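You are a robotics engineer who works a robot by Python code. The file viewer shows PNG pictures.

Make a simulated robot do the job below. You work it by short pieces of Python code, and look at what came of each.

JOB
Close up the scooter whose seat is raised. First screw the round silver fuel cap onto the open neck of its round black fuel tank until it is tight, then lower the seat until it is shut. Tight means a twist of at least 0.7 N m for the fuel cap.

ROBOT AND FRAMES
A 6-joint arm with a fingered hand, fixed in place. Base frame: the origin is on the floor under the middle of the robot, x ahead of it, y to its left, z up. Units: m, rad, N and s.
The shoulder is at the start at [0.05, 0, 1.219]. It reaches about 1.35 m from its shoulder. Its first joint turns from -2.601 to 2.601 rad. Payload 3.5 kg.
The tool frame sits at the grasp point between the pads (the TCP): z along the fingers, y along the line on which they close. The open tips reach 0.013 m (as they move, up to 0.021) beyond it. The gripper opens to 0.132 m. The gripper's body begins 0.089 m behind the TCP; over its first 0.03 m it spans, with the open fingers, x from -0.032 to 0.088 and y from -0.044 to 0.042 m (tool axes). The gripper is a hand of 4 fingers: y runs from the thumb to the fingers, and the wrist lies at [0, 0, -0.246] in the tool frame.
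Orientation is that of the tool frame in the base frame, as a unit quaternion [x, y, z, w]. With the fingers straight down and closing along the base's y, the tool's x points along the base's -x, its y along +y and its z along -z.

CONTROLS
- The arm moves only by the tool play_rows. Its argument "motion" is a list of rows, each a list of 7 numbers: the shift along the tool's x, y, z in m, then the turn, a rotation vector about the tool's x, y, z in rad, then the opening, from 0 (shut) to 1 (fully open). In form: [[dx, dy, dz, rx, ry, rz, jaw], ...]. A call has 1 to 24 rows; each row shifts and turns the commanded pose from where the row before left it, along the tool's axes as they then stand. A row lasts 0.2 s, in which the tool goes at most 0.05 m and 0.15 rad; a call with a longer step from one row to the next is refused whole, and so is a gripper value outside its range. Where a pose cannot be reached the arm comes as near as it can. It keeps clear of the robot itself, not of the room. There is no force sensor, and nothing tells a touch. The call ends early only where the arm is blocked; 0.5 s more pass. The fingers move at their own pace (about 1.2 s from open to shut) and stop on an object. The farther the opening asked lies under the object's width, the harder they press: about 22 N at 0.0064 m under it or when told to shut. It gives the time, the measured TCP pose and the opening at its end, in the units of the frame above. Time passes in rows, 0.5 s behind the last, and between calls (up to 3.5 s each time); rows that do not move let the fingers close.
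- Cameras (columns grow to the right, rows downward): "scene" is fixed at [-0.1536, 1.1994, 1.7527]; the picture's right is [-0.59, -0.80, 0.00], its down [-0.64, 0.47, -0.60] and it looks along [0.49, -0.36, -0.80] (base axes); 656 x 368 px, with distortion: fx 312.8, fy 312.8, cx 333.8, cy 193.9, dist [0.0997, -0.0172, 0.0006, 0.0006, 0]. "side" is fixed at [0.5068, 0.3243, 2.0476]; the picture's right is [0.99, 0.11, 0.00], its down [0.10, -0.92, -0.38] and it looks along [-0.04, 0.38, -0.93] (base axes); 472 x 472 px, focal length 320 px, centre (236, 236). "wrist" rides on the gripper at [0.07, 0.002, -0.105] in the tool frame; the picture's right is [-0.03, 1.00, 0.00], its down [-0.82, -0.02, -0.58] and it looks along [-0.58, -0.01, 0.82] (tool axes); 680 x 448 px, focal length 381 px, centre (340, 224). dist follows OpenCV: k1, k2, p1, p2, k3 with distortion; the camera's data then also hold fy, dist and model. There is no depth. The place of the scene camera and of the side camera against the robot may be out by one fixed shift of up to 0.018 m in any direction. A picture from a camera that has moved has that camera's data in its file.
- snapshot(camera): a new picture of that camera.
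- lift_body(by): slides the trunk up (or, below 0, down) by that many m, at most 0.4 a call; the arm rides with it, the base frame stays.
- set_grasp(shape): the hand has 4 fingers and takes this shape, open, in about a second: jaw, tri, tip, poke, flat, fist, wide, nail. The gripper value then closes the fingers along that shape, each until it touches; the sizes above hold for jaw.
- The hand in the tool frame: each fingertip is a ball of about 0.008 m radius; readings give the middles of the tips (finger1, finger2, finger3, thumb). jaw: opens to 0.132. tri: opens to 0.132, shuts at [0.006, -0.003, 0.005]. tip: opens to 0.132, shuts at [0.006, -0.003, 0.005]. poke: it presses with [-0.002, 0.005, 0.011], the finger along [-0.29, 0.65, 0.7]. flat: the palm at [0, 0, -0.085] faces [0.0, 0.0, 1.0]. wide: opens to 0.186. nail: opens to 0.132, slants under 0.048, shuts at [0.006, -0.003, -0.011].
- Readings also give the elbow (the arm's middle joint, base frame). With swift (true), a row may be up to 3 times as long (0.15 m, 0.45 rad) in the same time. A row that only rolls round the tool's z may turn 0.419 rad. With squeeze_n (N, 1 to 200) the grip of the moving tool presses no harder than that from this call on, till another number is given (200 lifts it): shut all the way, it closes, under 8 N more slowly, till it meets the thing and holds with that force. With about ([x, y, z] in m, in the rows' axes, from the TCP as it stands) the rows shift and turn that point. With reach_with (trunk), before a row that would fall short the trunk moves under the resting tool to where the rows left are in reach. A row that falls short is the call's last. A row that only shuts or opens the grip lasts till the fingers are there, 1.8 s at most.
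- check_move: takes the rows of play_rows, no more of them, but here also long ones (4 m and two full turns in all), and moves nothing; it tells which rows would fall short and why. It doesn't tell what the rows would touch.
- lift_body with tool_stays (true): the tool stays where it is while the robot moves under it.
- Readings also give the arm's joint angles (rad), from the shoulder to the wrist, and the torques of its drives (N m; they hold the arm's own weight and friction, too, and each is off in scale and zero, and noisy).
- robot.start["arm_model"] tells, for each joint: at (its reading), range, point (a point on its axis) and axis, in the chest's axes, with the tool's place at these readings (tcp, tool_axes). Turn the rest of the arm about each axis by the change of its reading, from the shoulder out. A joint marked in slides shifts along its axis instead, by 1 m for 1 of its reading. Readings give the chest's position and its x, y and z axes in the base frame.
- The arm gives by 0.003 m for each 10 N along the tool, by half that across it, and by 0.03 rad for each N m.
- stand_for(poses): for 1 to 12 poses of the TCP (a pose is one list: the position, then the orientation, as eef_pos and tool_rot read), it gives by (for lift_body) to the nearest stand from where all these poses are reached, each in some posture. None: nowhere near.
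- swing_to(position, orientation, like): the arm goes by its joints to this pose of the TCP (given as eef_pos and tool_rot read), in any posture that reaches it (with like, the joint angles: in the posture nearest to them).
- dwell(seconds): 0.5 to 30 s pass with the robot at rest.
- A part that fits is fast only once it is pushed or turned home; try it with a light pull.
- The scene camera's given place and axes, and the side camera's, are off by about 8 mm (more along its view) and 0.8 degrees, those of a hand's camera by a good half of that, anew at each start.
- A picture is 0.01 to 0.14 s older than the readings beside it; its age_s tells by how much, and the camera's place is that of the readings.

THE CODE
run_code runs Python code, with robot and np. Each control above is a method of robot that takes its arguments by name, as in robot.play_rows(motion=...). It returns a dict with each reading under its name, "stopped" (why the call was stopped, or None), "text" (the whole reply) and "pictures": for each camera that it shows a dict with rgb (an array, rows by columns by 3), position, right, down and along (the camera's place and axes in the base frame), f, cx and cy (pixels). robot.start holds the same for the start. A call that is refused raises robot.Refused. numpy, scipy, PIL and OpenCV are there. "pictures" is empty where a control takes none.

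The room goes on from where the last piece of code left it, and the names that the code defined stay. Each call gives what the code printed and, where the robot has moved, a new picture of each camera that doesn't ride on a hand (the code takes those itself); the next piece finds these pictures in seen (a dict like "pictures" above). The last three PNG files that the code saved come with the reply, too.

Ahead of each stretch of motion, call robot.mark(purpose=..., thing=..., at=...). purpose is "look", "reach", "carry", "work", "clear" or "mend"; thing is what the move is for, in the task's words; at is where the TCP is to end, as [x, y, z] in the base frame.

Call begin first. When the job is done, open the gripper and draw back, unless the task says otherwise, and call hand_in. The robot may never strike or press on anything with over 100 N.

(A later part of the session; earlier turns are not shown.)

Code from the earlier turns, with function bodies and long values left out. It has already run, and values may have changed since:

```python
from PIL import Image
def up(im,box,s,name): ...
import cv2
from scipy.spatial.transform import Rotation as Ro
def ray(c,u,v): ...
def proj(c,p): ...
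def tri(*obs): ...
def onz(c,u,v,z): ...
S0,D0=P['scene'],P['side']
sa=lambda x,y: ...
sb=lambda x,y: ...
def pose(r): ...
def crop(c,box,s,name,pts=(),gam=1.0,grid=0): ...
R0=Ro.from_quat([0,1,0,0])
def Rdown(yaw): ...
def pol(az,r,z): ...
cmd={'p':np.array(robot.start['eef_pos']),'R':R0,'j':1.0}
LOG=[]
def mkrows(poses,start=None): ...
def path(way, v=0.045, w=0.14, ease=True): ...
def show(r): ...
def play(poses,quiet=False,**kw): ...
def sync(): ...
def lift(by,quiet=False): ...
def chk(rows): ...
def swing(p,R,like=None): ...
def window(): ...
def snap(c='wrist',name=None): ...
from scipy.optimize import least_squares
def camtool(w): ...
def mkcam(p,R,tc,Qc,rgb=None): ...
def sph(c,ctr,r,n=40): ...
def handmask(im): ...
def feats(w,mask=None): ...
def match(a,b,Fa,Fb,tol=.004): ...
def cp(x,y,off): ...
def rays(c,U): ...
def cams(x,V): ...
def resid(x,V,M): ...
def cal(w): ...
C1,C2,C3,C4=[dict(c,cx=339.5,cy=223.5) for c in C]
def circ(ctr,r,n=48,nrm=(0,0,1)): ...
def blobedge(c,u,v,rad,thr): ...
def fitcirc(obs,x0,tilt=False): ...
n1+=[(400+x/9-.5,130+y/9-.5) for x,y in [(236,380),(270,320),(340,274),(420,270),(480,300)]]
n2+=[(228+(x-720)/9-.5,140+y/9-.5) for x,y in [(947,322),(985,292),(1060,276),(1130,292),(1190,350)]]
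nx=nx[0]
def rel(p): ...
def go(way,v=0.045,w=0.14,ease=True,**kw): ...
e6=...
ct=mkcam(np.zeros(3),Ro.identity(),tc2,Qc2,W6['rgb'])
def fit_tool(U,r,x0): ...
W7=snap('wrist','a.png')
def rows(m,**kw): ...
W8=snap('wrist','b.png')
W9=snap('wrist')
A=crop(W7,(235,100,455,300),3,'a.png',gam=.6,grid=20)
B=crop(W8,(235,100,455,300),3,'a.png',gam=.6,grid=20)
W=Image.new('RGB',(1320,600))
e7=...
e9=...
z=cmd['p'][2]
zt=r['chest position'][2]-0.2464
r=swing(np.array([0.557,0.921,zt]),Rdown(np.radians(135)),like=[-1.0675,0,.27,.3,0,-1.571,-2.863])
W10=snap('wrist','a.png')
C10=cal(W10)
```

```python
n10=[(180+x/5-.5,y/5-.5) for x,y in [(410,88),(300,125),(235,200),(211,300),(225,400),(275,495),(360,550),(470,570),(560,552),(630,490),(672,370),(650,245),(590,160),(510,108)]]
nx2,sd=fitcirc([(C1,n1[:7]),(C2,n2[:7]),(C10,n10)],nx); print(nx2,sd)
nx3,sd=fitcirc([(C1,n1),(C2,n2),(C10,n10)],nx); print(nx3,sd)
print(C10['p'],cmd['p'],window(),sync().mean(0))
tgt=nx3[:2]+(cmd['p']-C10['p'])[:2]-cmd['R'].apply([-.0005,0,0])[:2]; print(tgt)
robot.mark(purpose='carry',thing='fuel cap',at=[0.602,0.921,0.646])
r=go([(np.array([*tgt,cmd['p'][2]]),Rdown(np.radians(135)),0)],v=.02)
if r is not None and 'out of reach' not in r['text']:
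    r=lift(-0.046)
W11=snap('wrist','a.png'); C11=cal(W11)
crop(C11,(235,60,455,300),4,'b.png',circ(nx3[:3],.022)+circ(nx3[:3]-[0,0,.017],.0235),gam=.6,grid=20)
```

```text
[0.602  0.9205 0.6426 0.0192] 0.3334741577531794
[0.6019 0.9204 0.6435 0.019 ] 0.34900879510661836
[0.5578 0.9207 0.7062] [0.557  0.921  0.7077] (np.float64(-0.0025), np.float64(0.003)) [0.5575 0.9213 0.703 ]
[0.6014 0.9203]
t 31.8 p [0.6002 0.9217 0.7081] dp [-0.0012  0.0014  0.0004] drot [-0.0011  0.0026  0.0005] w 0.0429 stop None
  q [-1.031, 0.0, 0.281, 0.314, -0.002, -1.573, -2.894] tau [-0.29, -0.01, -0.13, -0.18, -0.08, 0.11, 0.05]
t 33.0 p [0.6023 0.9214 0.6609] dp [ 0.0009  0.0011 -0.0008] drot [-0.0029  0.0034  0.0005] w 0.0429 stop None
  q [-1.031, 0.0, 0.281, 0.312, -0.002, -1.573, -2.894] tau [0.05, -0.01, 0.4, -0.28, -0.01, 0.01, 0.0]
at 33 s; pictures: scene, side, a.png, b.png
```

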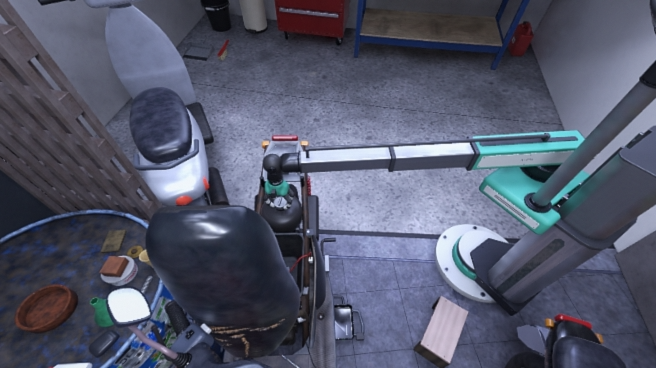

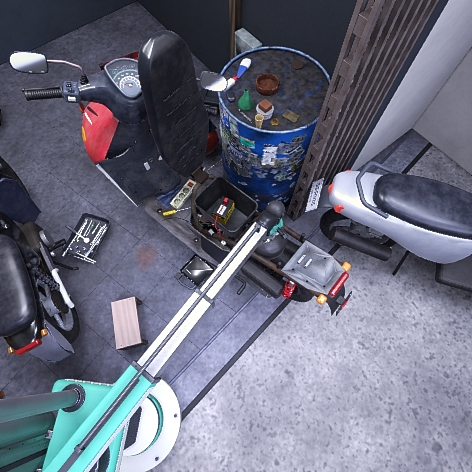

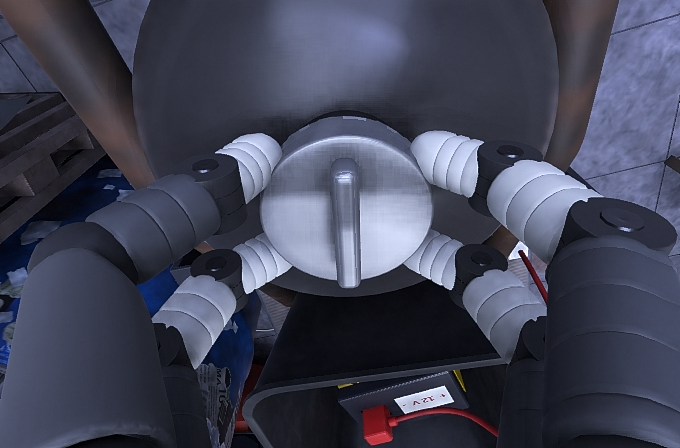

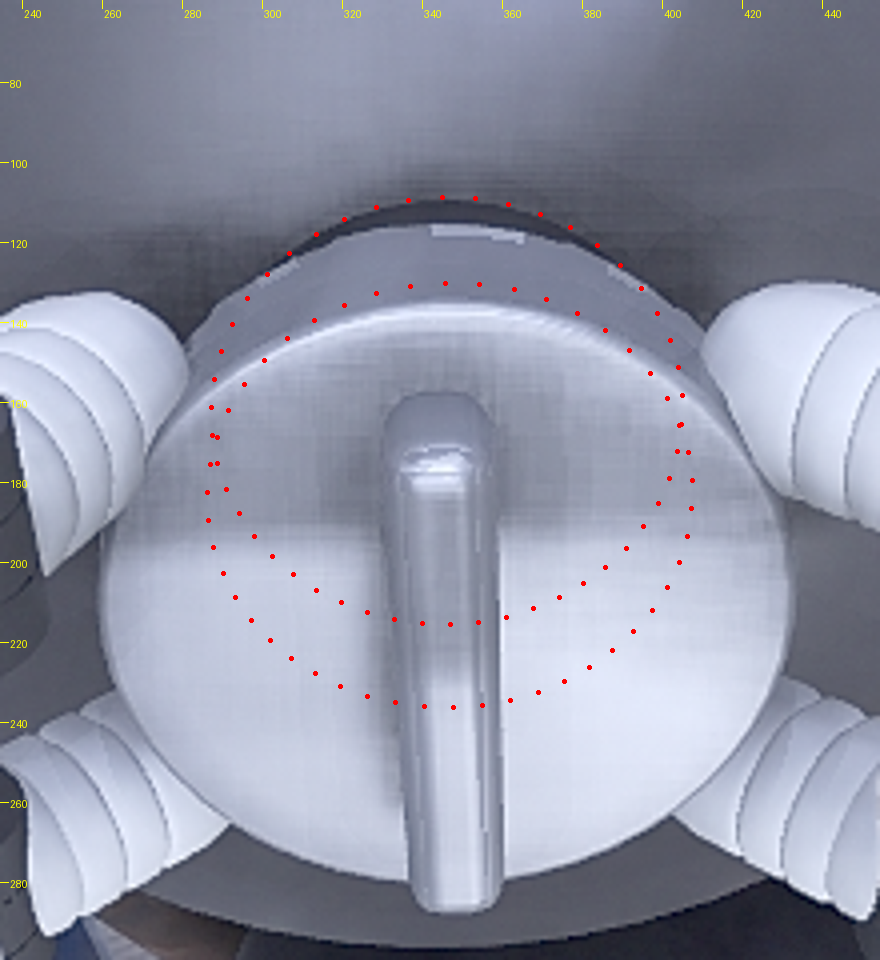

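```python
def gray(w): return cv2.cvtColor(w['rgb'],cv2.COLOR_RGB2GRAY).astype(np.float32)
def shift(a,b,box):
    A=gray(a);B=gray(b);x0,y0,x1,y1=box; T=A[y0:y1,x0:x1]
    m=cv2.matchTemplate(B[max(y0-30,0):y1+30,max(x0-30,0):x1+30],T,cv2.TM_CCOEFF_NORMED); _,mx,_,(i,j)=cv2.minMaxLoc(m)
    Wm=np.array([[1,0,max(x0-30,0)+i],[0,1,max(y0-30,0)+j]],np.float32)
    try: cc,Wm=cv2.findTransformECC(T,B,Wm,cv2.MOTION_TRANSLATION,(3,50,1e-5),None,3)
    except Exception: cc=mx
    return np.round([Wm[0,2]-x0,Wm[1,2]-y0,cc],2)
def tankw(w):
    g=gray(w); from scipy.ndimage import gaussian_filter as gf
    g=gf(g,1.); out=[]
    for row in (100,):
        pr=g[row-2:row+3].mean(0); d=np.gradient(pr); out.append((np.round(pr[115:150:3]),np.round(pr[545:585:3])))
    return out
def rep(a,b): print('cap',shift(a,b,(320,128,370,190)),'label',shift(a,b,(360,385,455,440)),'tankL',shift(a,b,(95,30,150,110)),'tankR',shift(a,b,(540,20,620,110)))
robot.mark(purpose='carry',thing='fuel cap',at=[0.602,0.921,0.646])
r=lift(-0.008); W12=snap('wrist','a.png'); rep(W11,W12); print(r['fingertips'])
```

```text
t 33.9 p [0.6016 0.9207 0.6528] dp [ 0.0002  0.0004 -0.0009] drot [-0.0029  0.0034  0.0005] w 0.0429 stop None
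  q [-1.031, 0.0, 0.281, 0.312, -0.002, -1.573, -2.894] tau [0.02, -0.02, 0.31, -0.12, -0.01, 0.0, 0.0]
cap [0.04 0.01 1.  ] label [1.58 8.42 0.99] tankL [-9.64  3.61  0.99] tankR [10.52  5.71  0.98]
[[0.0181, 0.026, 0.0045], [-0.019, 0.0265, 0.0043], [-0.0182, -0.0268, 0.0038], [0.0195, -0.0282, 0.0043]]
at 34 s; pictures: scene, side, a.png
```

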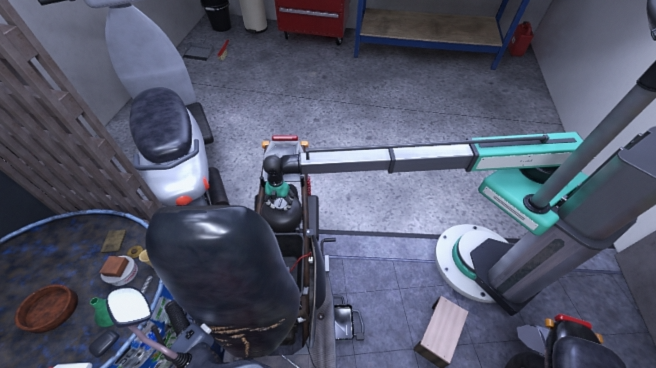

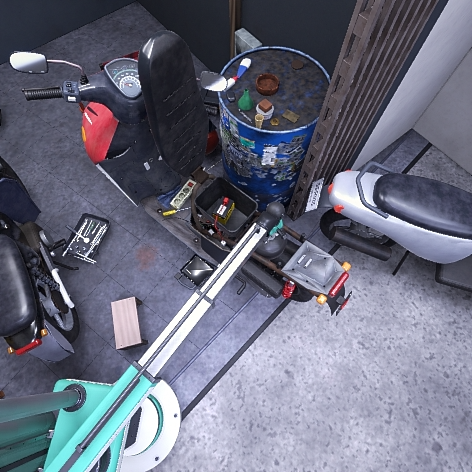

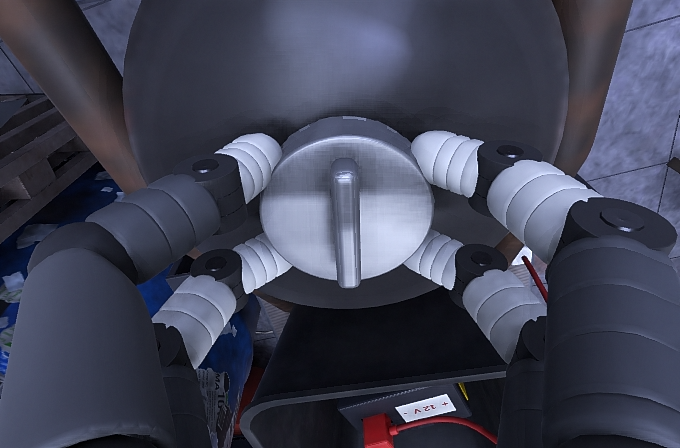

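```python
r=lift(-0.005); W13=snap('wrist','a.png'); rep(W12,W13); print(r['fingertips'])
```

```text
t 34.7 p [0.6024 0.9206 0.6476] dp [ 0.001   0.0003 -0.0011] drot [-0.0029  0.0034  0.0005] w 0.0429 stop None
  q [-1.031, 0.0, 0.281, 0.312, -0.002, -1.573, -2.892] tau [0.05, 0.0, 0.32, -0.08, -0.1, 0.02, 0.03]
cap [0.06 0.07 1.  ] label [0.96 5.28 0.99] tankL [-6.99  1.74  0.99] tankR [7.07 3.13 0.99]
[[0.0181, 0.026, 0.0045], [-0.019, 0.0265, 0.0043], [-0.0182, -0.0268, 0.0038], [0.0195, -0.0282, 0.0043]]
at 35 s; pictures: scene, side, a.png
```

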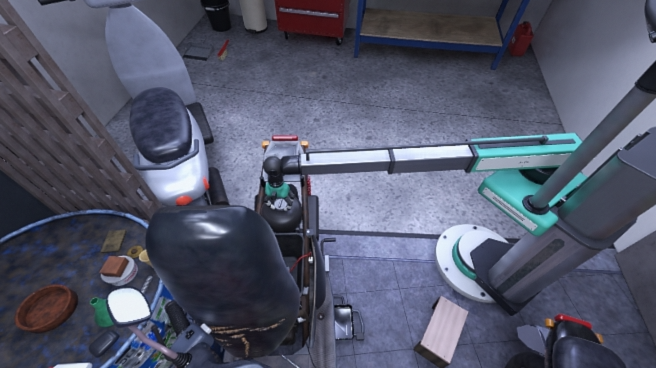

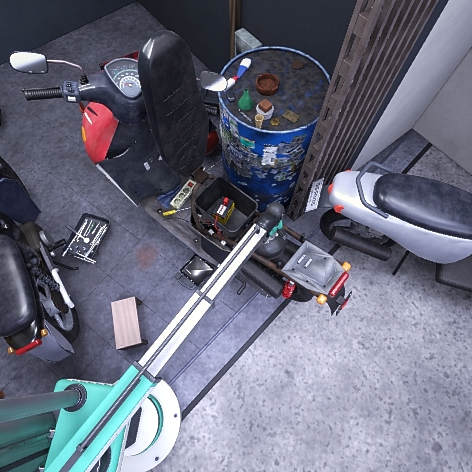

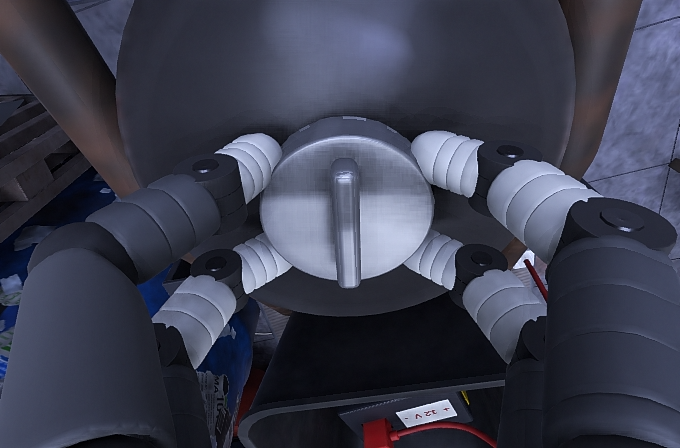

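```python
r=lift(-0.004); W14=snap('wrist','a.png'); rep(W13,W14); print(r['fingertips'],r['chest position'])
```

```text
t 35.5 p [0.6005 0.9215 0.6454] dp [-0.0009  0.0012  0.0007] drot [-0.0011  0.0026  0.0005] w 0.0429 stop None
  q [-1.031, 0.0, 0.281, 0.312, -0.002, -1.573, -2.892] tau [0.58, 0.0, -1.18, -1.14, -0.11, -0.2, 0.0]
cap [-0.07  0.59  1.  ] label [0.52 3.46 0.99] tankL [-4.71  0.44  0.99] tankR [5.09 1.67 0.99]
[[0.0175, 0.0264, 0.0027], [-0.019, 0.0265, 0.0043], [-0.0179, -0.0271, 0.0026], [0.0195, -0.0282, 0.0043]] [-0.0007, -0.0011, 0.8899]
at 36 s; pictures: scene, side, a.png
```

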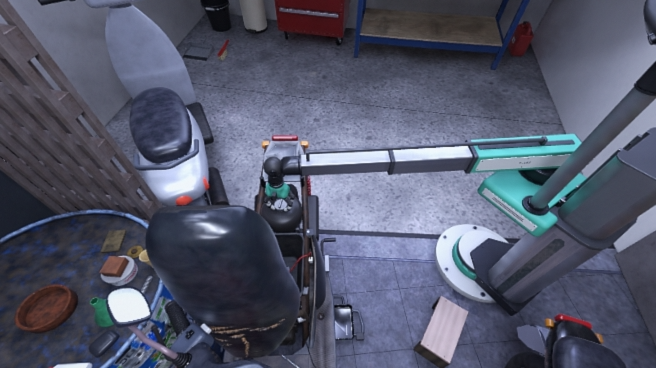

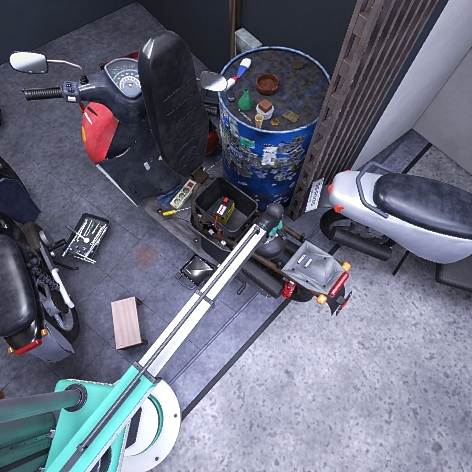

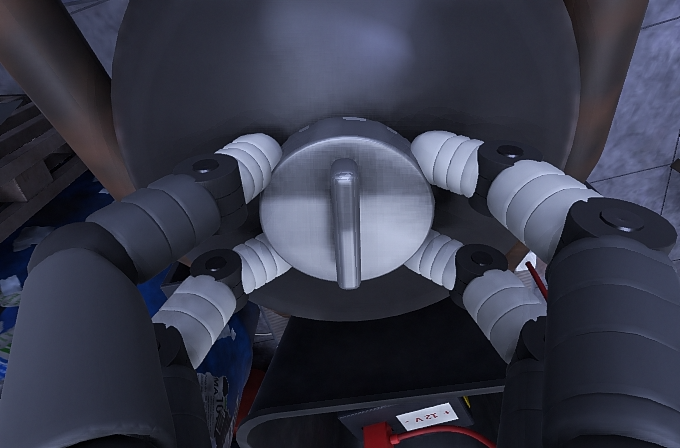

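```python
robot.mark(purpose='work',thing='fuel cap',at=[0.602,0.921,0.645])
print(window())
r=rows([[0,0,0,0,0,.15,0]]+[[0,0,0,0,0,.3,0]]*11+[[0,0,0,0,0,.15,0]])
W15=snap('wrist','a.png'); print('cap',shift(W14,W15,(320,128,370,190)),shift(W14,W15,(325,240,370,300)),r['fingertips'])
```

```text
(np.float64(-0.0025), np.float64(0.003))
t 38.6 p [0.6031 0.9179 0.6435] dp [ 0.0017 -0.0024 -0.0012] drot [-0.0023 -0.0033 -0.0284] w 0.0425 stop None
  q [-1.03, 0.0, 0.283, 0.311, -0.003, -1.573, 0.672] tau [-4.97, -0.01, 2.43, 2.14, 1.03, 0.5, 1.09]
cap [-24.13  -0.31   0.45] [-35.47 -10.3    0.7 ] [[0.0176, 0.0281, 0.004], [-0.0188, 0.0253, 0.0038], [-0.0183, -0.0238, 0.0023], [0.0185, -0.0283, 0.0038]]
at 39 s; pictures: scene, side, a.png
```

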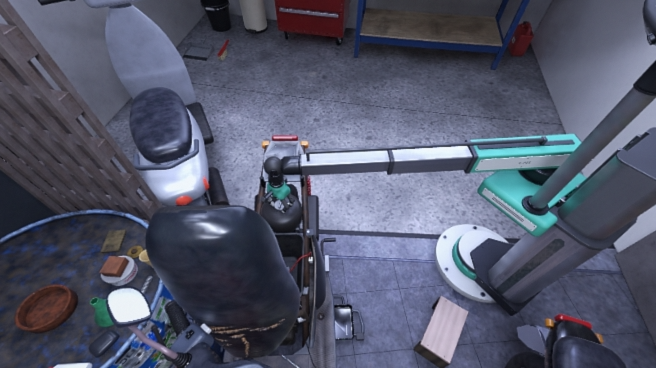

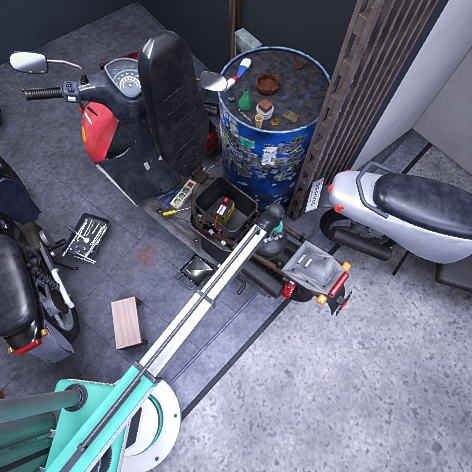

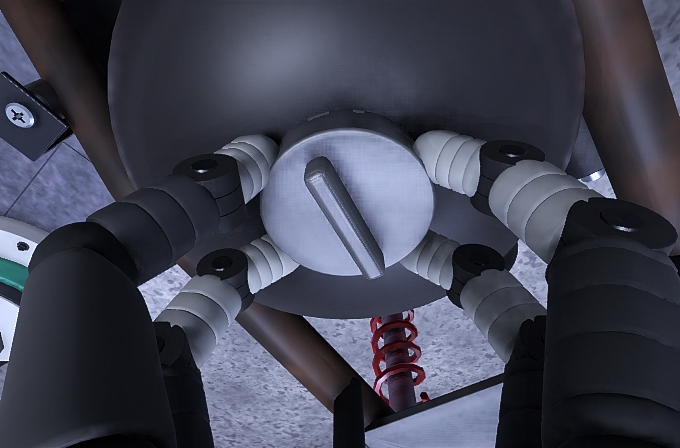

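```python
crop(W15,(235,90,455,300),5,'a.png',gam=.6,grid=20)
crop(W14,(235,90,455,300),5,'b.png',gam=.6,grid=20)
print(LOG[-1]['text'])
```

```text
time_s: 38.6
eef_pos: [0.6031, 0.9179, 0.6435]
tool_rot: [0.571, 0.821, 0.0, 0.002]
width: 0.0425
shape: jaw
fingertips: [[0.0176, 0.0281, 0.004], [-0.0188, 0.0253, 0.0038], [-0.0183, -0.0238, 0.0023], [0.0185, -0.0283, 0.0038]]
joint angles: [-1.03, 0.0, 0.283, 0.311, -0.003, -1.573, 0.672]
joint torques: [-4.97, -0.01, 2.43, 2.14, 1.03, 0.5, 1.09]
elbow: [0.5518, 0.8328, 0.8893]
joints allow a turn about the tool's z of: [2.269, -3.665]
trunk travel left (down, up): [-0.555, 0.415]
chest position: [0.0007, -0.0004, 0.8899]
chest axes: [[1.0, 0.0, -0.0003], [0.0, 1.0, 0.0], [0.0003, 0.0, 1.0]]
at 39 s; pictures: a.png, b.png
```

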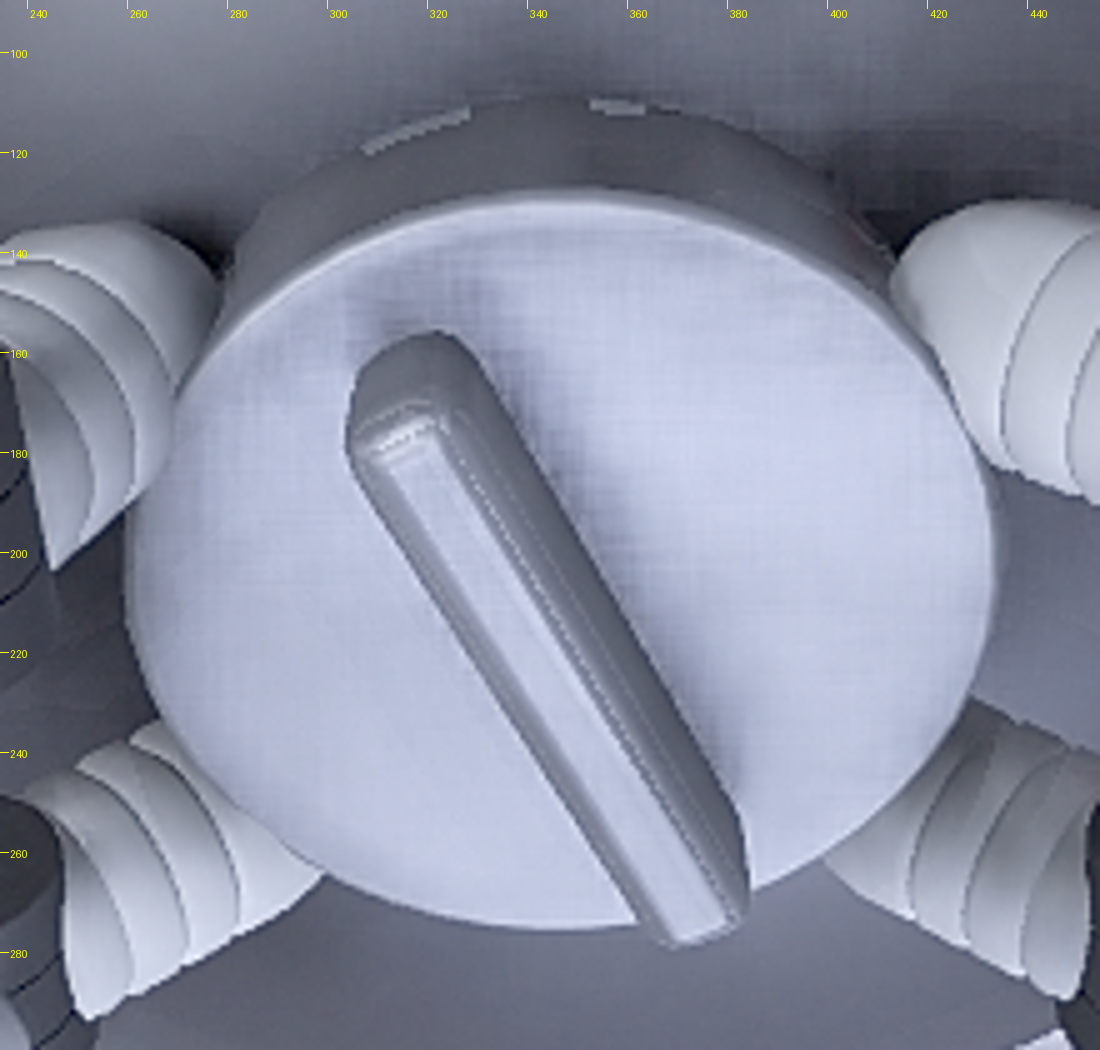

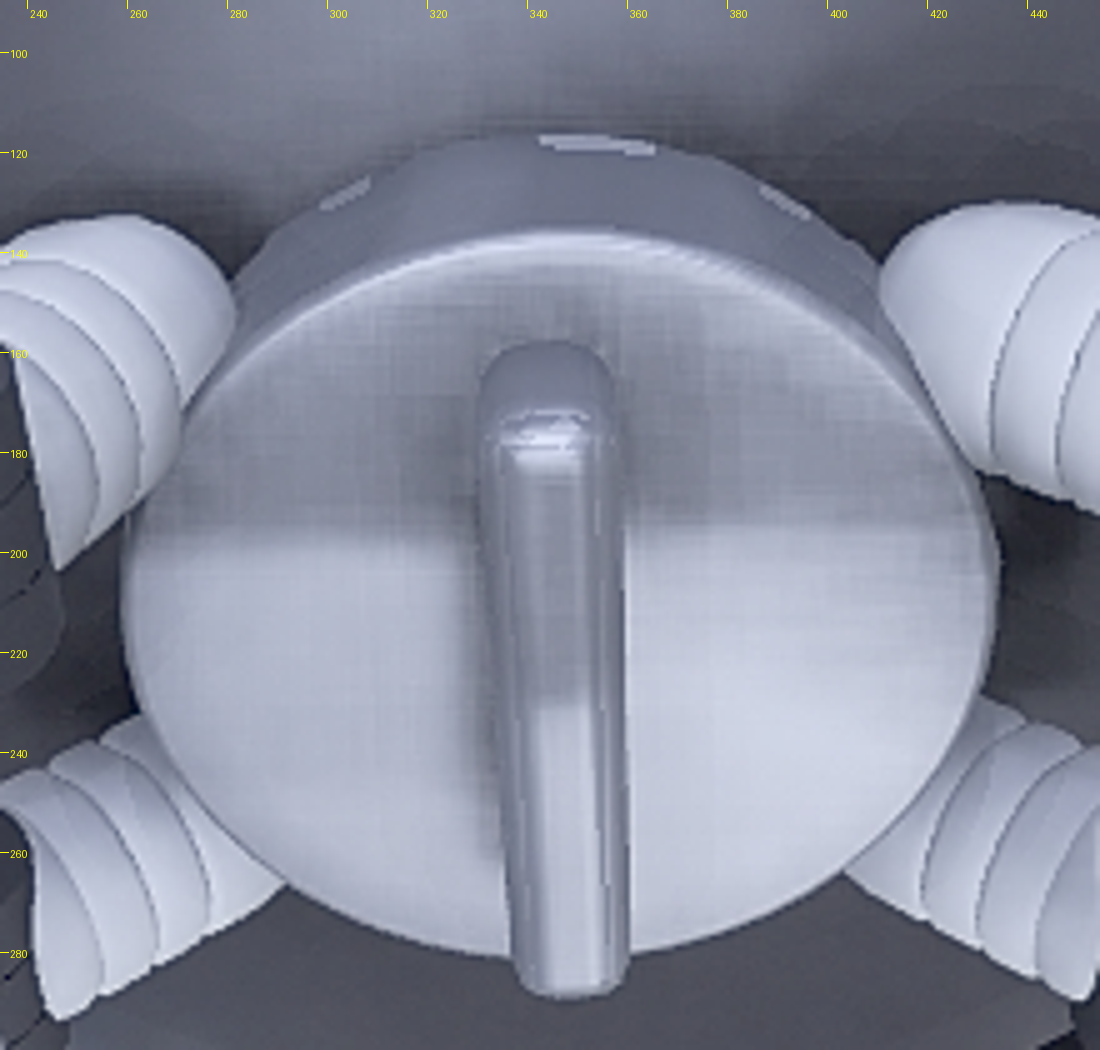

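```python
f5=lambda L:[(235+x/5-.5,90+y/5-.5) for x,y in L]
e14=f5([(560,228),(400,255),(290,310),(180,430),(121,590),(150,730),(220,830),(300,892),(480,953),(660,948),(820,888),(920,795),(975,700),(999,580),(960,440),(870,325),(720,250)])
e15=f5([(560,188),(400,217),(290,280),(175,405),(124,570),(155,700),(230,805),(330,877),(480,922),(600,926),(790,875),(900,790),(965,695),(997,550),(960,410),(870,295),(720,215)])
for e in (e14,e15):
    def f(x):
        n=np.array([x[3],x[4],1.]); res=[]
        for u,v in e:
            o,d=ray(ct,u,v); q=o+d*((x[:3]-o)@n)/(d@n); res.append((np.linalg.norm(q-x[:3])-.0283)*1000)
        return res
    s_=least_squares(f,np.zeros(5),x_scale=.001); print(s_.x,np.std(s_.fun),fit_tool(e,.0283,[0,0,0]))
def ridge(a,b): d=onz(ct,*f5([b])[0],-.011)-onz(ct,*f5([a])[0],-.011); return np.arctan2(-d[1],-d[0])
print(ridge((545,455),(568,985)),ridge((405,450),(705,930)))
C14=cal(W14);C15=cal(W15)
print(C14['p']+C14['R'].apply(fit_tool(e14,.0283,[0,0,0])[0]),C15['p']+C15['R'].apply(fit_tool(e15,.0283,[0,0,0])[0]))
```

```text
[-0.0005  0.0003 -0.0009 -0.0073 -0.0181] 0.14011229202413414 (array([-0.0004,  0.0002, -0.0012]), np.float64(0.1923233740785784))
[ 0.0009  0.0004  0.0008 -0.0094 -0.0088] 0.14878512420985132 (array([0.0011, 0.0003, 0.0005]), np.float64(0.1707294577850334))
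-0.018517867597572055 -0.45016420254484657
[0.6011 0.921  0.6463] [0.6031 0.92   0.6431]
at 39 s; pictures: none, as the robot has not moved
```

```python
K={}
K['bolt']=tri((C1,518,61),(C2,338,73),(C3,142,153))[0]; K['conn']=tri((C1,560,38),(C2,401,49),(C3,219,123))[0]; K['boltR']=tri((C1,481,217),(C2,342,225),(C3,184,274))[0]
K['bolt2']=tri((C3,334,64),(C4,330,152))[0]; K['cap']=np.array([.1002,1.0562,.3126]); K['neck']=nx3[:3]; K['sd']=tri((C3,444.5,92.5),(C2,610.5,30.5),(C4,525,200))[0]
cor=[(K['bolt'],sa(754,486)[1:],sb(511,906)[1:]),(K['conn'],sa(763,597)[1:],sb(453,891)[1:]),(K['bolt2'],sa(802,826)[1:],sb(344,881)[1:]),(K['cap'],(290+440/14-.5,315+428/14-.5),(155+358/14-.5,200+375/14-.5)),(K['neck'],(100+905/5-.5,190+78/5-.5),sb(637,860)[1:]),(K['boltR'],None,sb(631,773)[1:]),(K['sd'],None,(155+290/14-.5,200+158/14-.5))]
p,R=pose(robot.start); tp=[p+R.apply(t) for t in robot.start['fingertips']]
cor+=[(tp[0],(335+222/10-.5,552/10-.5),(360+112/10-.5,390+122/10-.5)),(tp[1],(335+172/10-.5,517/10-.5),(360+243/10-.5,390+130/10-.5)),(tp[2],(335+408/10-.5,428/10-.5),None),(tp[3],(335+458/10-.5,462/10-.5),None)]
def adj(c,x):
    d=dict(c); Q=Ro.from_rotvec(x[3:]); d['position']=c['position']+x[:3]
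    for k in ('right','down','along'): d[k]=Q.apply(c[k])
    return d
FX={}
for nm,c,i in (('scene',S0,1),('side',D0,2)):
    def f(x): d=adj(c,x); return np.concatenate([(proj(d,k[0])-k[i])/.5 for k in cor if k[i] is not None]+[x[:3]/.012,x[3:]/.014])
    s_=least_squares(f,np.zeros(6),x_scale=.01); FX[nm]=s_.x; print(nm,s_.x,np.round(s_.fun[:-6]*.5,1))
S=adj(S0,FX['scene']);D=adj(D0,FX['side'])
tail=tri((S,*sa(660,110)[1:]),(D,*sb(917,1057)[1:]));iL=tri((S,*sa(738,137)[1:]),(D,*sb(848,1117)[1:]));iR=tri((S,*sa(582,137)[1:]),(D,*sb(945,986)[1:]))
print(tail,iL,iR)
hp1=tri((C3,388.5,235),(D,199,183));hp2=tri((C3,388.5,271),(D,208.5,174.5)); print(hp1,hp2)
mid=[(hp1[0]+hp2[0])/2,(K['bolt']+K['boltR'])/2,K['neck'],(iL[0]+iR[0])/2,tail[0]]; print(np.array(mid))
d=mid[0]-mid[3]; print(np.degrees(np.arctan2(d[1],d[0])))
print('latch',tri((S,*sa(654,245)[1:]),(D,*sb(765,957)[1:]),(C1,295,178)),tri((S,*sa(654,220)[1:]),(D,*sb(793,972)[1:]),(C1,266,181)))
print('mirrorR',tri((S,129,304),(D,213,81)))
crop(D,(135,20,225,190),7,'a.png',gam=.45,grid=10)
crop(C1,(120,70,400,260),5,'b.png',gam=.7,grid=20)
```

```text
scene [-0.0095  0.012   0.0144 -0.014   0.0118  0.0109] [-0.5  0.3 -0.1  0.5  0.7 -0.1 -0.2  0.1  0.1 -0.7 -0.3  0.2 -0.   0.3
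  0.4 -0.2 -0.1 -0.3]
side [-0.0021  0.0024 -0.0023  0.0006 -0.0045  0.0005] [-0.  -0.7  0.  -0.2 -0.1  0.1  0.3  0.2 -0.1  0.4 -0.2 -0.  -0.   0.1
  0.6 -0.2 -0.5  0.3]
(array([0.9182, 0.708 , 0.6846]), [0.0003, 0.0003]) (array([0.8505, 0.6399, 0.656 ]), [0.0009, 0.0009]) (array([0.958 , 0.8007, 0.6579]), [0.0006, 0.0006])
(array([0.227 , 1.1709, 0.6305]), [0.0025, 0.0025]) (array([0.2663, 1.2339, 0.6242]), [0.0, 0.0])
[[0.2466 1.2024 0.6273]
 [0.5234 0.9754 0.5714]
 [0.6019 0.9204 0.6435]
 [0.9043 0.7203 0.6569]
 [0.9182 0.708  0.6846]]
143.7560604774788
latch (array([0.7555, 0.8159, 0.652 ]), [0.001, 0.001, 0.0014]) (array([0.7863, 0.7979, 0.6566]), [0.0007, 0.0014, 0.0019])
mirrorR (array([0.2884, 1.4251, 1.0431]), [0.002, 0.002])
at 39 s; pictures: a.png, b.png
```

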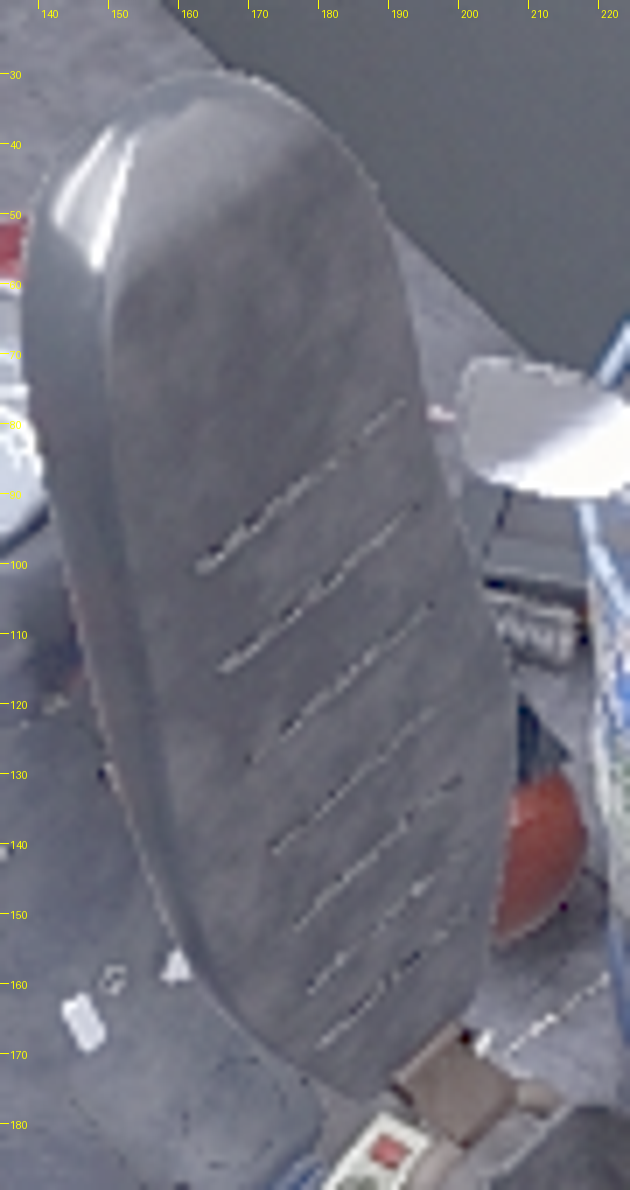

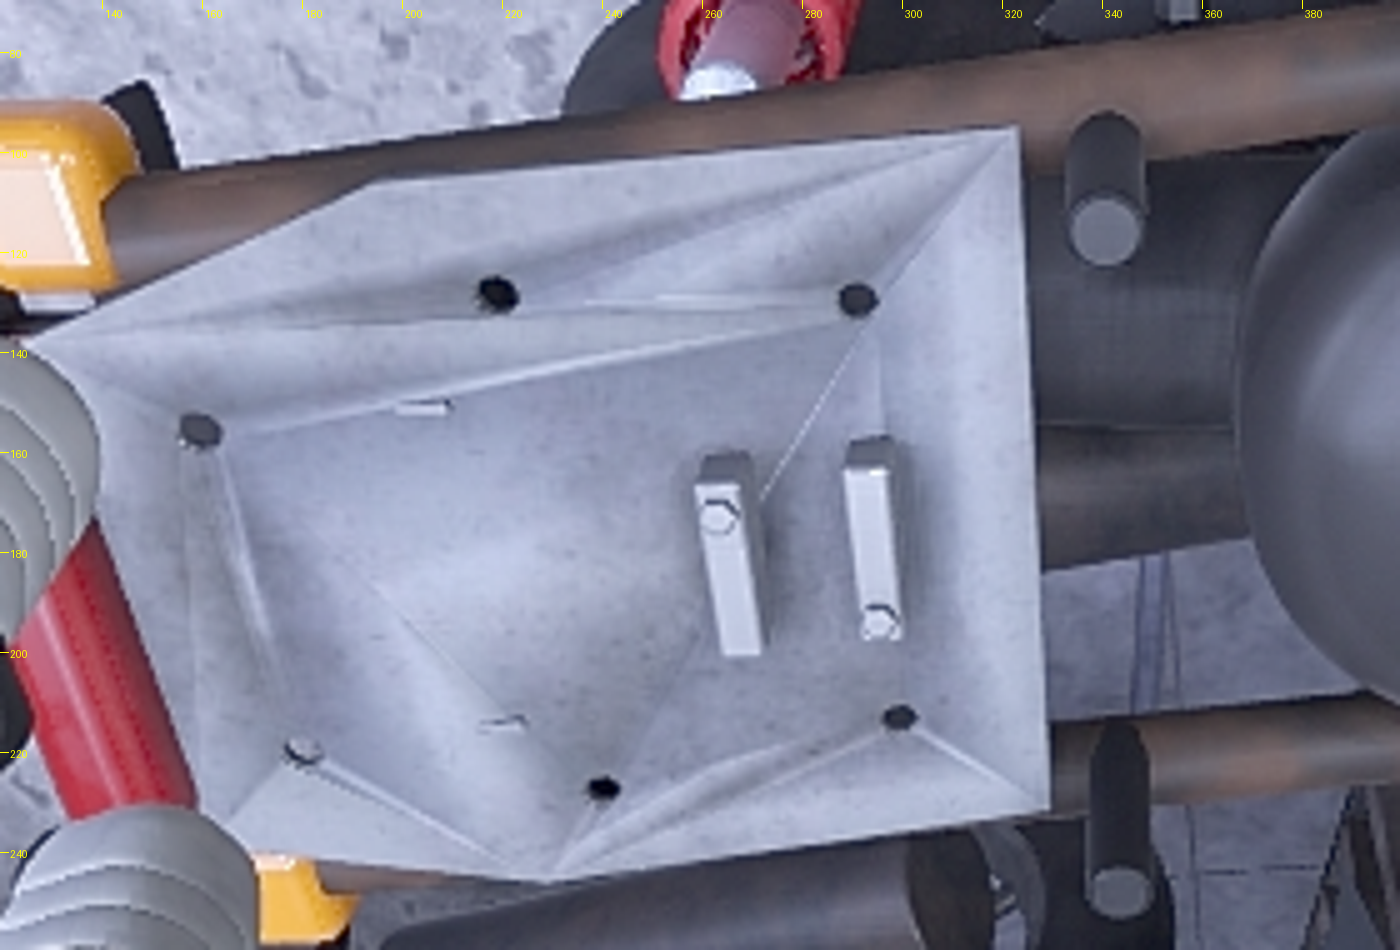

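```python
a=np.radians(146.1); Fw=np.array([np.cos(a),np.sin(a),0]); Lf=np.array([-np.sin(a),np.cos(a),0]); O=np.array([.6019,.9204,0])
def sc(p): d=np.array(p)-O; return np.array([d@Fw,d@Lf,d[2]])
def ws(f,l,z): return O+f*Fw+l*Lf+[0,0,z]
def onplane(c,u,v,axis,val):
    o,d=ray(c,u,v); n=[Fw,Lf,np.array([0,0,1.])][axis]; return sc(o+d*(val-(o-O)@n)/(d@n))
for k,v in K.items(): print(k,sc(v))
print('posts',sc(tri((C1,340.5,115.5),(C2,134,130))[0]),sc(tri((C1,343.5,248),(C2,178,258))[0]))
print('hinge plate',sc(hp1[0]),sc(hp2[0]))
for n,a_,b_ in [('rib1',(452,273),(179.5,169.5)),('rib2',(463,324),(178.5,161.5)),('rib3',(481,394),(176.5,152.5))]:
    p,e=tri((C3,*a_),(D,*b_)); print(n,sc(p),e)
for z in (.62,.64,.66): print('hinge',z,onplane(C3,430,248,2,z),onplane(C3,426,281,2,z),onplane(D,191,174,2,z),onplane(D,199.5,166,2,z))
for n,(a_,b_) in dict(r1=((179.5,169.5),(198.5,152.5)),r3=((176.5,152.5),(200.5,130)),r5=((169.5,129),(196.5,105.5)),r7=((162.5,101),(192.5,76.5))).items():
    for f in (.47,.49,.51): print(n,f,onplane(D,*a_,0,f),onplane(D,*b_,0,f))
```

```text
bolt [0.0965 0.116  0.5715]
conn [0.1868 0.1253 0.4831]
boltR [ 0.0951 -0.1197  0.5712]
bolt2 [0.3715 0.1678 0.2947]
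cap [0.4922 0.1671 0.3126]
neck [-0.      0.      0.6435]
sd [0.5864 0.1138 0.3152]
posts [-0.1247  0.0907  0.6826] [-0.1252 -0.0881  0.684 ]
hinge plate [0.4509 0.0012 0.6305] [ 0.4534 -0.073   0.6242]
rib1 [0.4992 0.0613 0.7764] [0.0006, 0.0006]
rib2 [0.4938 0.0586 0.842 ] [0.0002, 0.0002]
rib3 [0.4897 0.0589 0.9109] [0.0003, 0.0003]
hinge 0.62 [ 0.5156 -0.0311  0.62  ] [ 0.5166 -0.1006  0.62  ] [ 0.5272 -0.0178  0.62  ] [ 0.5271 -0.0832  0.62  ]
hinge 0.64 [ 0.51   -0.0147  0.64  ] [ 0.511  -0.0813  0.64  ] [ 0.5163 -0.0099  0.64  ] [ 0.5162 -0.0743  0.64  ]
hinge 0.66 [0.5043 0.0016 0.66  ] [ 0.5053 -0.0619  0.66  ] [ 0.5054 -0.002   0.66  ] [ 0.5053 -0.0655  0.66  ]
r1 0.47 [0.47   0.0803 0.8269] [ 0.47   -0.0448  0.8233]
r1 0.49 [0.49   0.0674 0.7931] [ 0.49   -0.0612  0.7893]
r1 0.51 [0.51   0.0544 0.7593] [ 0.51   -0.0776  0.7554]
r3 0.47 [0.47   0.0721 0.9418] [ 0.47   -0.0763  0.947 ]
r3 0.49 [0.49   0.0589 0.9111] [ 0.49   -0.0936  0.9165]
r3 0.51 [0.51   0.0457 0.8805] [ 0.51   -0.1109  0.886 ]
r5 0.47 [0.47   0.0749 1.0866] [ 0.47   -0.0739  1.0879]
r5 0.49 [0.49   0.0618 1.06  ] [ 0.49   -0.0911  1.0613]
r5 0.51 [0.51   0.0487 1.0334] [ 0.51   -0.1083  1.0348]
r7 0.47 [0.47   0.0724 1.2212] [ 0.47   -0.0748  1.2212]
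r7 0.49 [0.49   0.0592 1.1984] [ 0.49   -0.0921  1.1984]
r7 0.51 [0.51   0.0461 1.1755] [ 0.51   -0.1093  1.1755]
at 39 s; pictures: none, as the robot has not moved
```

```python
HF,HZ=.508,.655
def onseat(c,u,v,th=86,h=0):
    t=np.radians(th); er=-np.cos(t)*Fw+[0,0,np.sin(t)]; en=np.sin(t)*Fw+[0,0,np.cos(t)]; H=ws(HF,0,HZ)+h*en
    o,d=ray(c,u,v); p=o+d*((H-o)@en)/(d@en); return np.array([(p-H)@er,(p-H)@Lf])
print('left edge',[onseat(D,*q) for q in [(150,60),(150.5,75),(153,100),(157,130),(162,157),(172,168),(185,176)]])
print('right edge',[onseat(D,*q) for q in [(165,31),(180,37),(189,50),(195,76),(203,102),(207,120),(205,150),(201,163)]])
for h in (0.04,.07,.1):
    print(h,'side sil',[onseat(D,*q,h=h) for q in [(148,37),(138,60),(141,90),(146,115),(152,138),(159,157)]])
for h in (0,0.04,.07,.1):
    print(h,'scene sil',[onseat(S,*q,h=h) for q in [(165,207),(245,206),(266,218),(278,243),(290,272),(298.5,295),(294,322),(280,343),(146,238),(155,268),(185,313)]])
print('tear',onseat(S,284,319,h=.08),onseat(S,246,340,h=.08))
print('mirrorL',[sc(onz(D,29,62,z)) for z in (1.0,1.1)], 'gripL',[sc(onz(D,25,95,z)) for z in (.85,.95)])
```

```text
left edge [array([0.7386, 0.0859]), array([0.693 , 0.0962]), array([0.6024, 0.1093]), array([0.467 , 0.1242]), array([0.3072, 0.1347]), array([0.1821, 0.1001]), array([0.0312, 0.0362])]
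right edge [array([0.7877, 0.0154]), array([ 0.7399, -0.0369]), array([ 0.6774, -0.0682]), array([ 0.5633, -0.0855]), array([ 0.4118, -0.1184]), array([ 0.289 , -0.1371]), array([ 0.0906, -0.1143]), array([ 0.0138, -0.08  ])]
0.04 side sil [array([0.7653, 0.0471]), array([0.7223, 0.099 ]), array([0.6222, 0.1174]), array([0.5147, 0.1261]), array([0.3898, 0.1298]), array([0.2544, 0.124 ])]
0.07 side sil [array([0.7364, 0.0257]), array([0.6916, 0.0798]), array([0.5872, 0.099 ]), array([0.475 , 0.1081]), array([0.3447, 0.112 ]), array([0.2036, 0.1059])]
0.1 side sil [array([0.7075, 0.0042]), array([0.6608, 0.0606]), array([0.5521, 0.0806]), array([0.4354, 0.09  ]), array([0.2997, 0.0941]), array([0.1528, 0.0878])]
0 scene sil [array([ 0.6418, -0.0939]), array([0.6401, 0.0433]), array([0.6024, 0.0755]), array([0.5132, 0.088 ]), array([0.3821, 0.1021]), array([0.2487, 0.114 ]), array([0.0475, 0.0865]), array([-0.1553,  0.0205]), array([ 0.5466, -0.1641]), array([ 0.4262, -0.1939]), array([ 0.1612, -0.2142])]
0.04 scene sil [array([ 0.6906, -0.0634]), array([0.6891, 0.0588]), array([0.6556, 0.0874]), array([0.5761, 0.0986]), array([0.4594, 0.1112]), array([0.3405, 0.1218]), array([0.1613, 0.0973]), array([-0.0194,  0.0385]), array([ 0.6059, -0.1259]), array([ 0.4987, -0.1525]), array([ 0.2626, -0.1705])]
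0.07 scene sil [array([ 0.7273, -0.0406]), array([0.7259, 0.0704]), array([0.6955, 0.0964]), array([0.6233, 0.1065]), array([0.5173, 0.118 ]), array([0.4094, 0.1276]), array([0.2467, 0.1054]), array([0.0826, 0.052 ]), array([ 0.6503, -0.0973]), array([ 0.553 , -0.1215]), array([ 0.3387, -0.1378])]
0.1 scene sil [array([ 0.764 , -0.0177]), array([0.7627, 0.082 ]), array([0.7354, 0.1054]), array([0.6705, 0.1145]), array([0.5753, 0.1248]), array([0.4783, 0.1334]), array([0.332 , 0.1135]), array([0.1846, 0.0654]), array([ 0.6948, -0.0687]), array([ 0.6073, -0.0904]), array([ 0.4147, -0.1051])]
tear [0.2978 0.0854] [ 0.1569 -0.0316]
mirrorL [array([1.287 , 0.1739, 1.    ]), array([1.1399, 0.2096, 1.1   ])] gripL [array([1.3351, 0.2694, 0.85  ]), array([1.2024, 0.2926, 0.95  ])]
at 39 s; pictures: none, as the robot has not moved
```

```python
am=robot.start['arm_model']; q0=np.array(am['at'])
def Rarm(az,q5,q6,q7): return Ro.from_euler('z',az)*Ro.from_euler('x',q5)*Ro.from_euler('y',-q6)*Ro.from_euler('x',q7)
Rfix=Rarm(-q0[0],*q0[4:]).inv()*R0; TL=.2464
def fk(az,rad,q5,q6,q7,zw):
    R=Rarm(az,q5,q6,q7)*Rfix; return np.array([.05+rad*np.cos(az),rad*np.sin(az),zw])+R.apply([0,0,TL]),R
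def ik(p,R,guess):
    w=p-R.apply([0,0,TL]); az=np.arctan2(w[1],w[0]-.05); rad=np.hypot(w[1],w[0]-.05)
    s=least_squares(lambda q:((Rarm(az,*q)*Rfix).inv()*R).as_rotvec(),guess); return np.array([az,rad,*s.x,w[2]])
q=LOG[-1]['joint angles']; print(fk(-q[0],.48+q[2]+q[3],*q[4:],.8899)[0],(fk(-q[0],.48+q[2]+q[3],*q[4:],.8899)[1].inv()*pose(LOG[-1])[1]).as_rotvec())
Z=np.array([0,0,1.])
def seatR(th,phi,yaw=0):
    t=np.radians(th); en=np.sin(t)*Fw+np.cos(t)*Z; f=np.radians(phi); y_=np.radians(yaw)
    z=np.cos(f)*(-Lf*np.cos(y_)-Fw*np.sin(y_))+np.sin(f)*Z; y=-en+z*(en@z); y/=np.linalg.norm(y); return Ro.from_matrix(np.array([np.cross(y,z),y,z]).T)
def seatP(th,rho,h,lat):
    t=np.radians(th); return ws(HF-rho*np.cos(t)+h*np.sin(t),lat,HZ+rho*np.sin(t)+h*np.cos(t))
ZW=1.046
Rg=seatR(86,35); pg=seatP(86,.53,.045,.07); print(pg,sc(pg))
pre=pg+.15*Lf; pre[2]=ZW+Rg.apply([0,0,TL])[2]
for g in ([2.3,-.9,0],[2.3,-.9,-2],[-2.3,-.9,0],[-2.3,-.9,2],[.8,.9,0],[-.8,.9,0]): print(g,ik(pre,Rg,g))
print('now',ik(cmd['p'],cmd['R'],[0,-1.57,.7]))
```

```text
[0.6033 0.9199 0.6435] [-0.0021  0.0004  0.0026]
[0.1346 1.1501 1.1868] [0.5159 0.07   1.1868]
[2.3, -0.9, 0] [ 1.7001  0.8652  3.8975 -0.908  -2.5061  1.046 ]
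[2.3, -0.9, -2] [ 1.7001  0.8652  3.8975 -0.908  -2.5061  1.046 ]
[-2.3, -0.9, 0] [ 1.7001  0.8652 -2.3856 -0.908  -2.5061  1.046 ]
[-2.3, -0.9, 2] [ 1.7001  0.8652 -2.3856 -0.908   3.777   1.046 ]
[0.8, 0.9, 0] [1.7001 0.8652 0.7559 0.908  0.6354 1.046 ]
[-0.8, 0.9, 0] [1.7001 0.8652 0.7559 0.908  0.6354 1.046 ]
now [ 1.031   1.0729  0.     -1.5708  0.704   0.8911]
at 39 s; pictures: none, as the robot has not moved
```

```python
def seatdist(p,th=86):
    t=np.radians(th); s=sc(p); a=HF-s[0]; b=s[2]-HZ; rho=a*np.cos(t)+b*np.sin(t); h=-a*np.sin(t)+b*np.cos(t)
    hw=np.interp(rho,[0,.18,.3,.47,.6,.7,.8],[.08,.12,.14,.127,.112,.097,.06])
    return np.linalg.norm([max(0,-rho,rho-.8),max(0,-h,h-.11),max(0,abs(s[1])-hw)])
def handpts(p,R): return [p+R.apply(x) for x in [(sx*.035,sy*.082,z) for sx in(-1,1) for sy in(-1,1) for z in(.013,-.06)]+[(.11,0,-.11),(0,0,-.2),(0,0,-.3)]]
qa=ik(cmd['p'],cmd['R'],[0,-1.57,.7]); qa[5]=ZW; qb=ik(pre,Rg,[.8,.9,.6])
def jpath(u):
    q=qa+(qb-qa)*u
    q[1]=qa[1]+(qb[1]-qa[1])*u-.09*np.sin(np.pi*u)
    q[2]=qa[2]+(qb[2]-qa[2])*u
    return q
for u in np.linspace(0,1,11):
    p,R=fk(*(qa+(qb-qa)*u)); p2,R2=fk(*jpath(u)); print(round(u,1),sc(p),round(min(seatdist(x) for x in handpts(p,R)),3),sc(p2),round(min(seatdist(x) for x in handpts(p2,R2)),3))
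def discretize(fun,v=.046,w=.14,ease=True):
    uu=np.linspace(0,1,400); PP=[fun(u) for u in uu]
    ds=[max(np.linalg.norm(b[0]-a[0])/v,(a[1].inv()*b[1]).magnitude()/w)+1e-9 for a,b in zip(PP,PP[1:])]; s=np.r_[0,np.cumsum(ds)]
    n=int(np.ceil(s[-1]+(1 if ease else 0))); wt=np.ones(n)
    if ease: wt[0]=wt[-1]=.5
    return [fun(u) for u in np.interp(np.cumsum(wt)/wt.sum()*s[-1],s,uu)]
dzw=ZW-.8899
ps=discretize(lambda u:(*fk(*jpath(u)),min(1,.6+u)))
print(len(ps))
ps0=[(p-[0,0,dzw-.0012],R,j) for p,R,j in ps]
print(robot.check_move(motion=mkrows(ps0[:24]))['text'])
```

```text
0.0 [0.0004 0.0003 0.7996] 0.401 [0.0004 0.0003 0.7996] 0.401
0.1 [ 0.0945 -0.0308  0.8078] 0.314 [ 0.0912 -0.0032  0.8078] 0.317
0.2 [ 0.1889 -0.051   0.8317] 0.231 [0.1791 0.0009 0.8317] 0.241
0.3 [ 0.2785 -0.0581  0.8693] 0.138 [0.2603 0.0124 0.8693] 0.156
0.4 [ 0.3586 -0.0511  0.9172] 0.053 [0.3317 0.0301 0.9172] 0.08
0.5 [ 0.4252 -0.0305  0.9715] 0.0 [0.3913 0.0529 0.9715] 0.013
0.6 [0.4757 0.0025 1.0275] 0.0 [0.4382 0.0794 1.0275] 0.0
0.7 [0.509  0.0459 1.0808] 0.0 [0.4728 0.1091 1.0808] 0.0
0.8 [0.5254 0.0978 1.1272] 0.012 [0.4961 0.1419 1.1272] 0.005
0.9 [0.5268 0.1563 1.1635] 0.026 [0.5099 0.1784 1.1635] 0.035
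1.0 [0.5159 0.22   1.1873] 0.071 [0.5159 0.22   1.1873] 0.071
19
every row is in reach
fingertips at the last pose, as now bent (base frame): [[0.071, 1.005, 1.047], [0.078, 1.025, 1.018], [0.037, 1.05, 1.019], [0.024, 1.035, 1.05]]
at 39 s; pictures: scene, side
```

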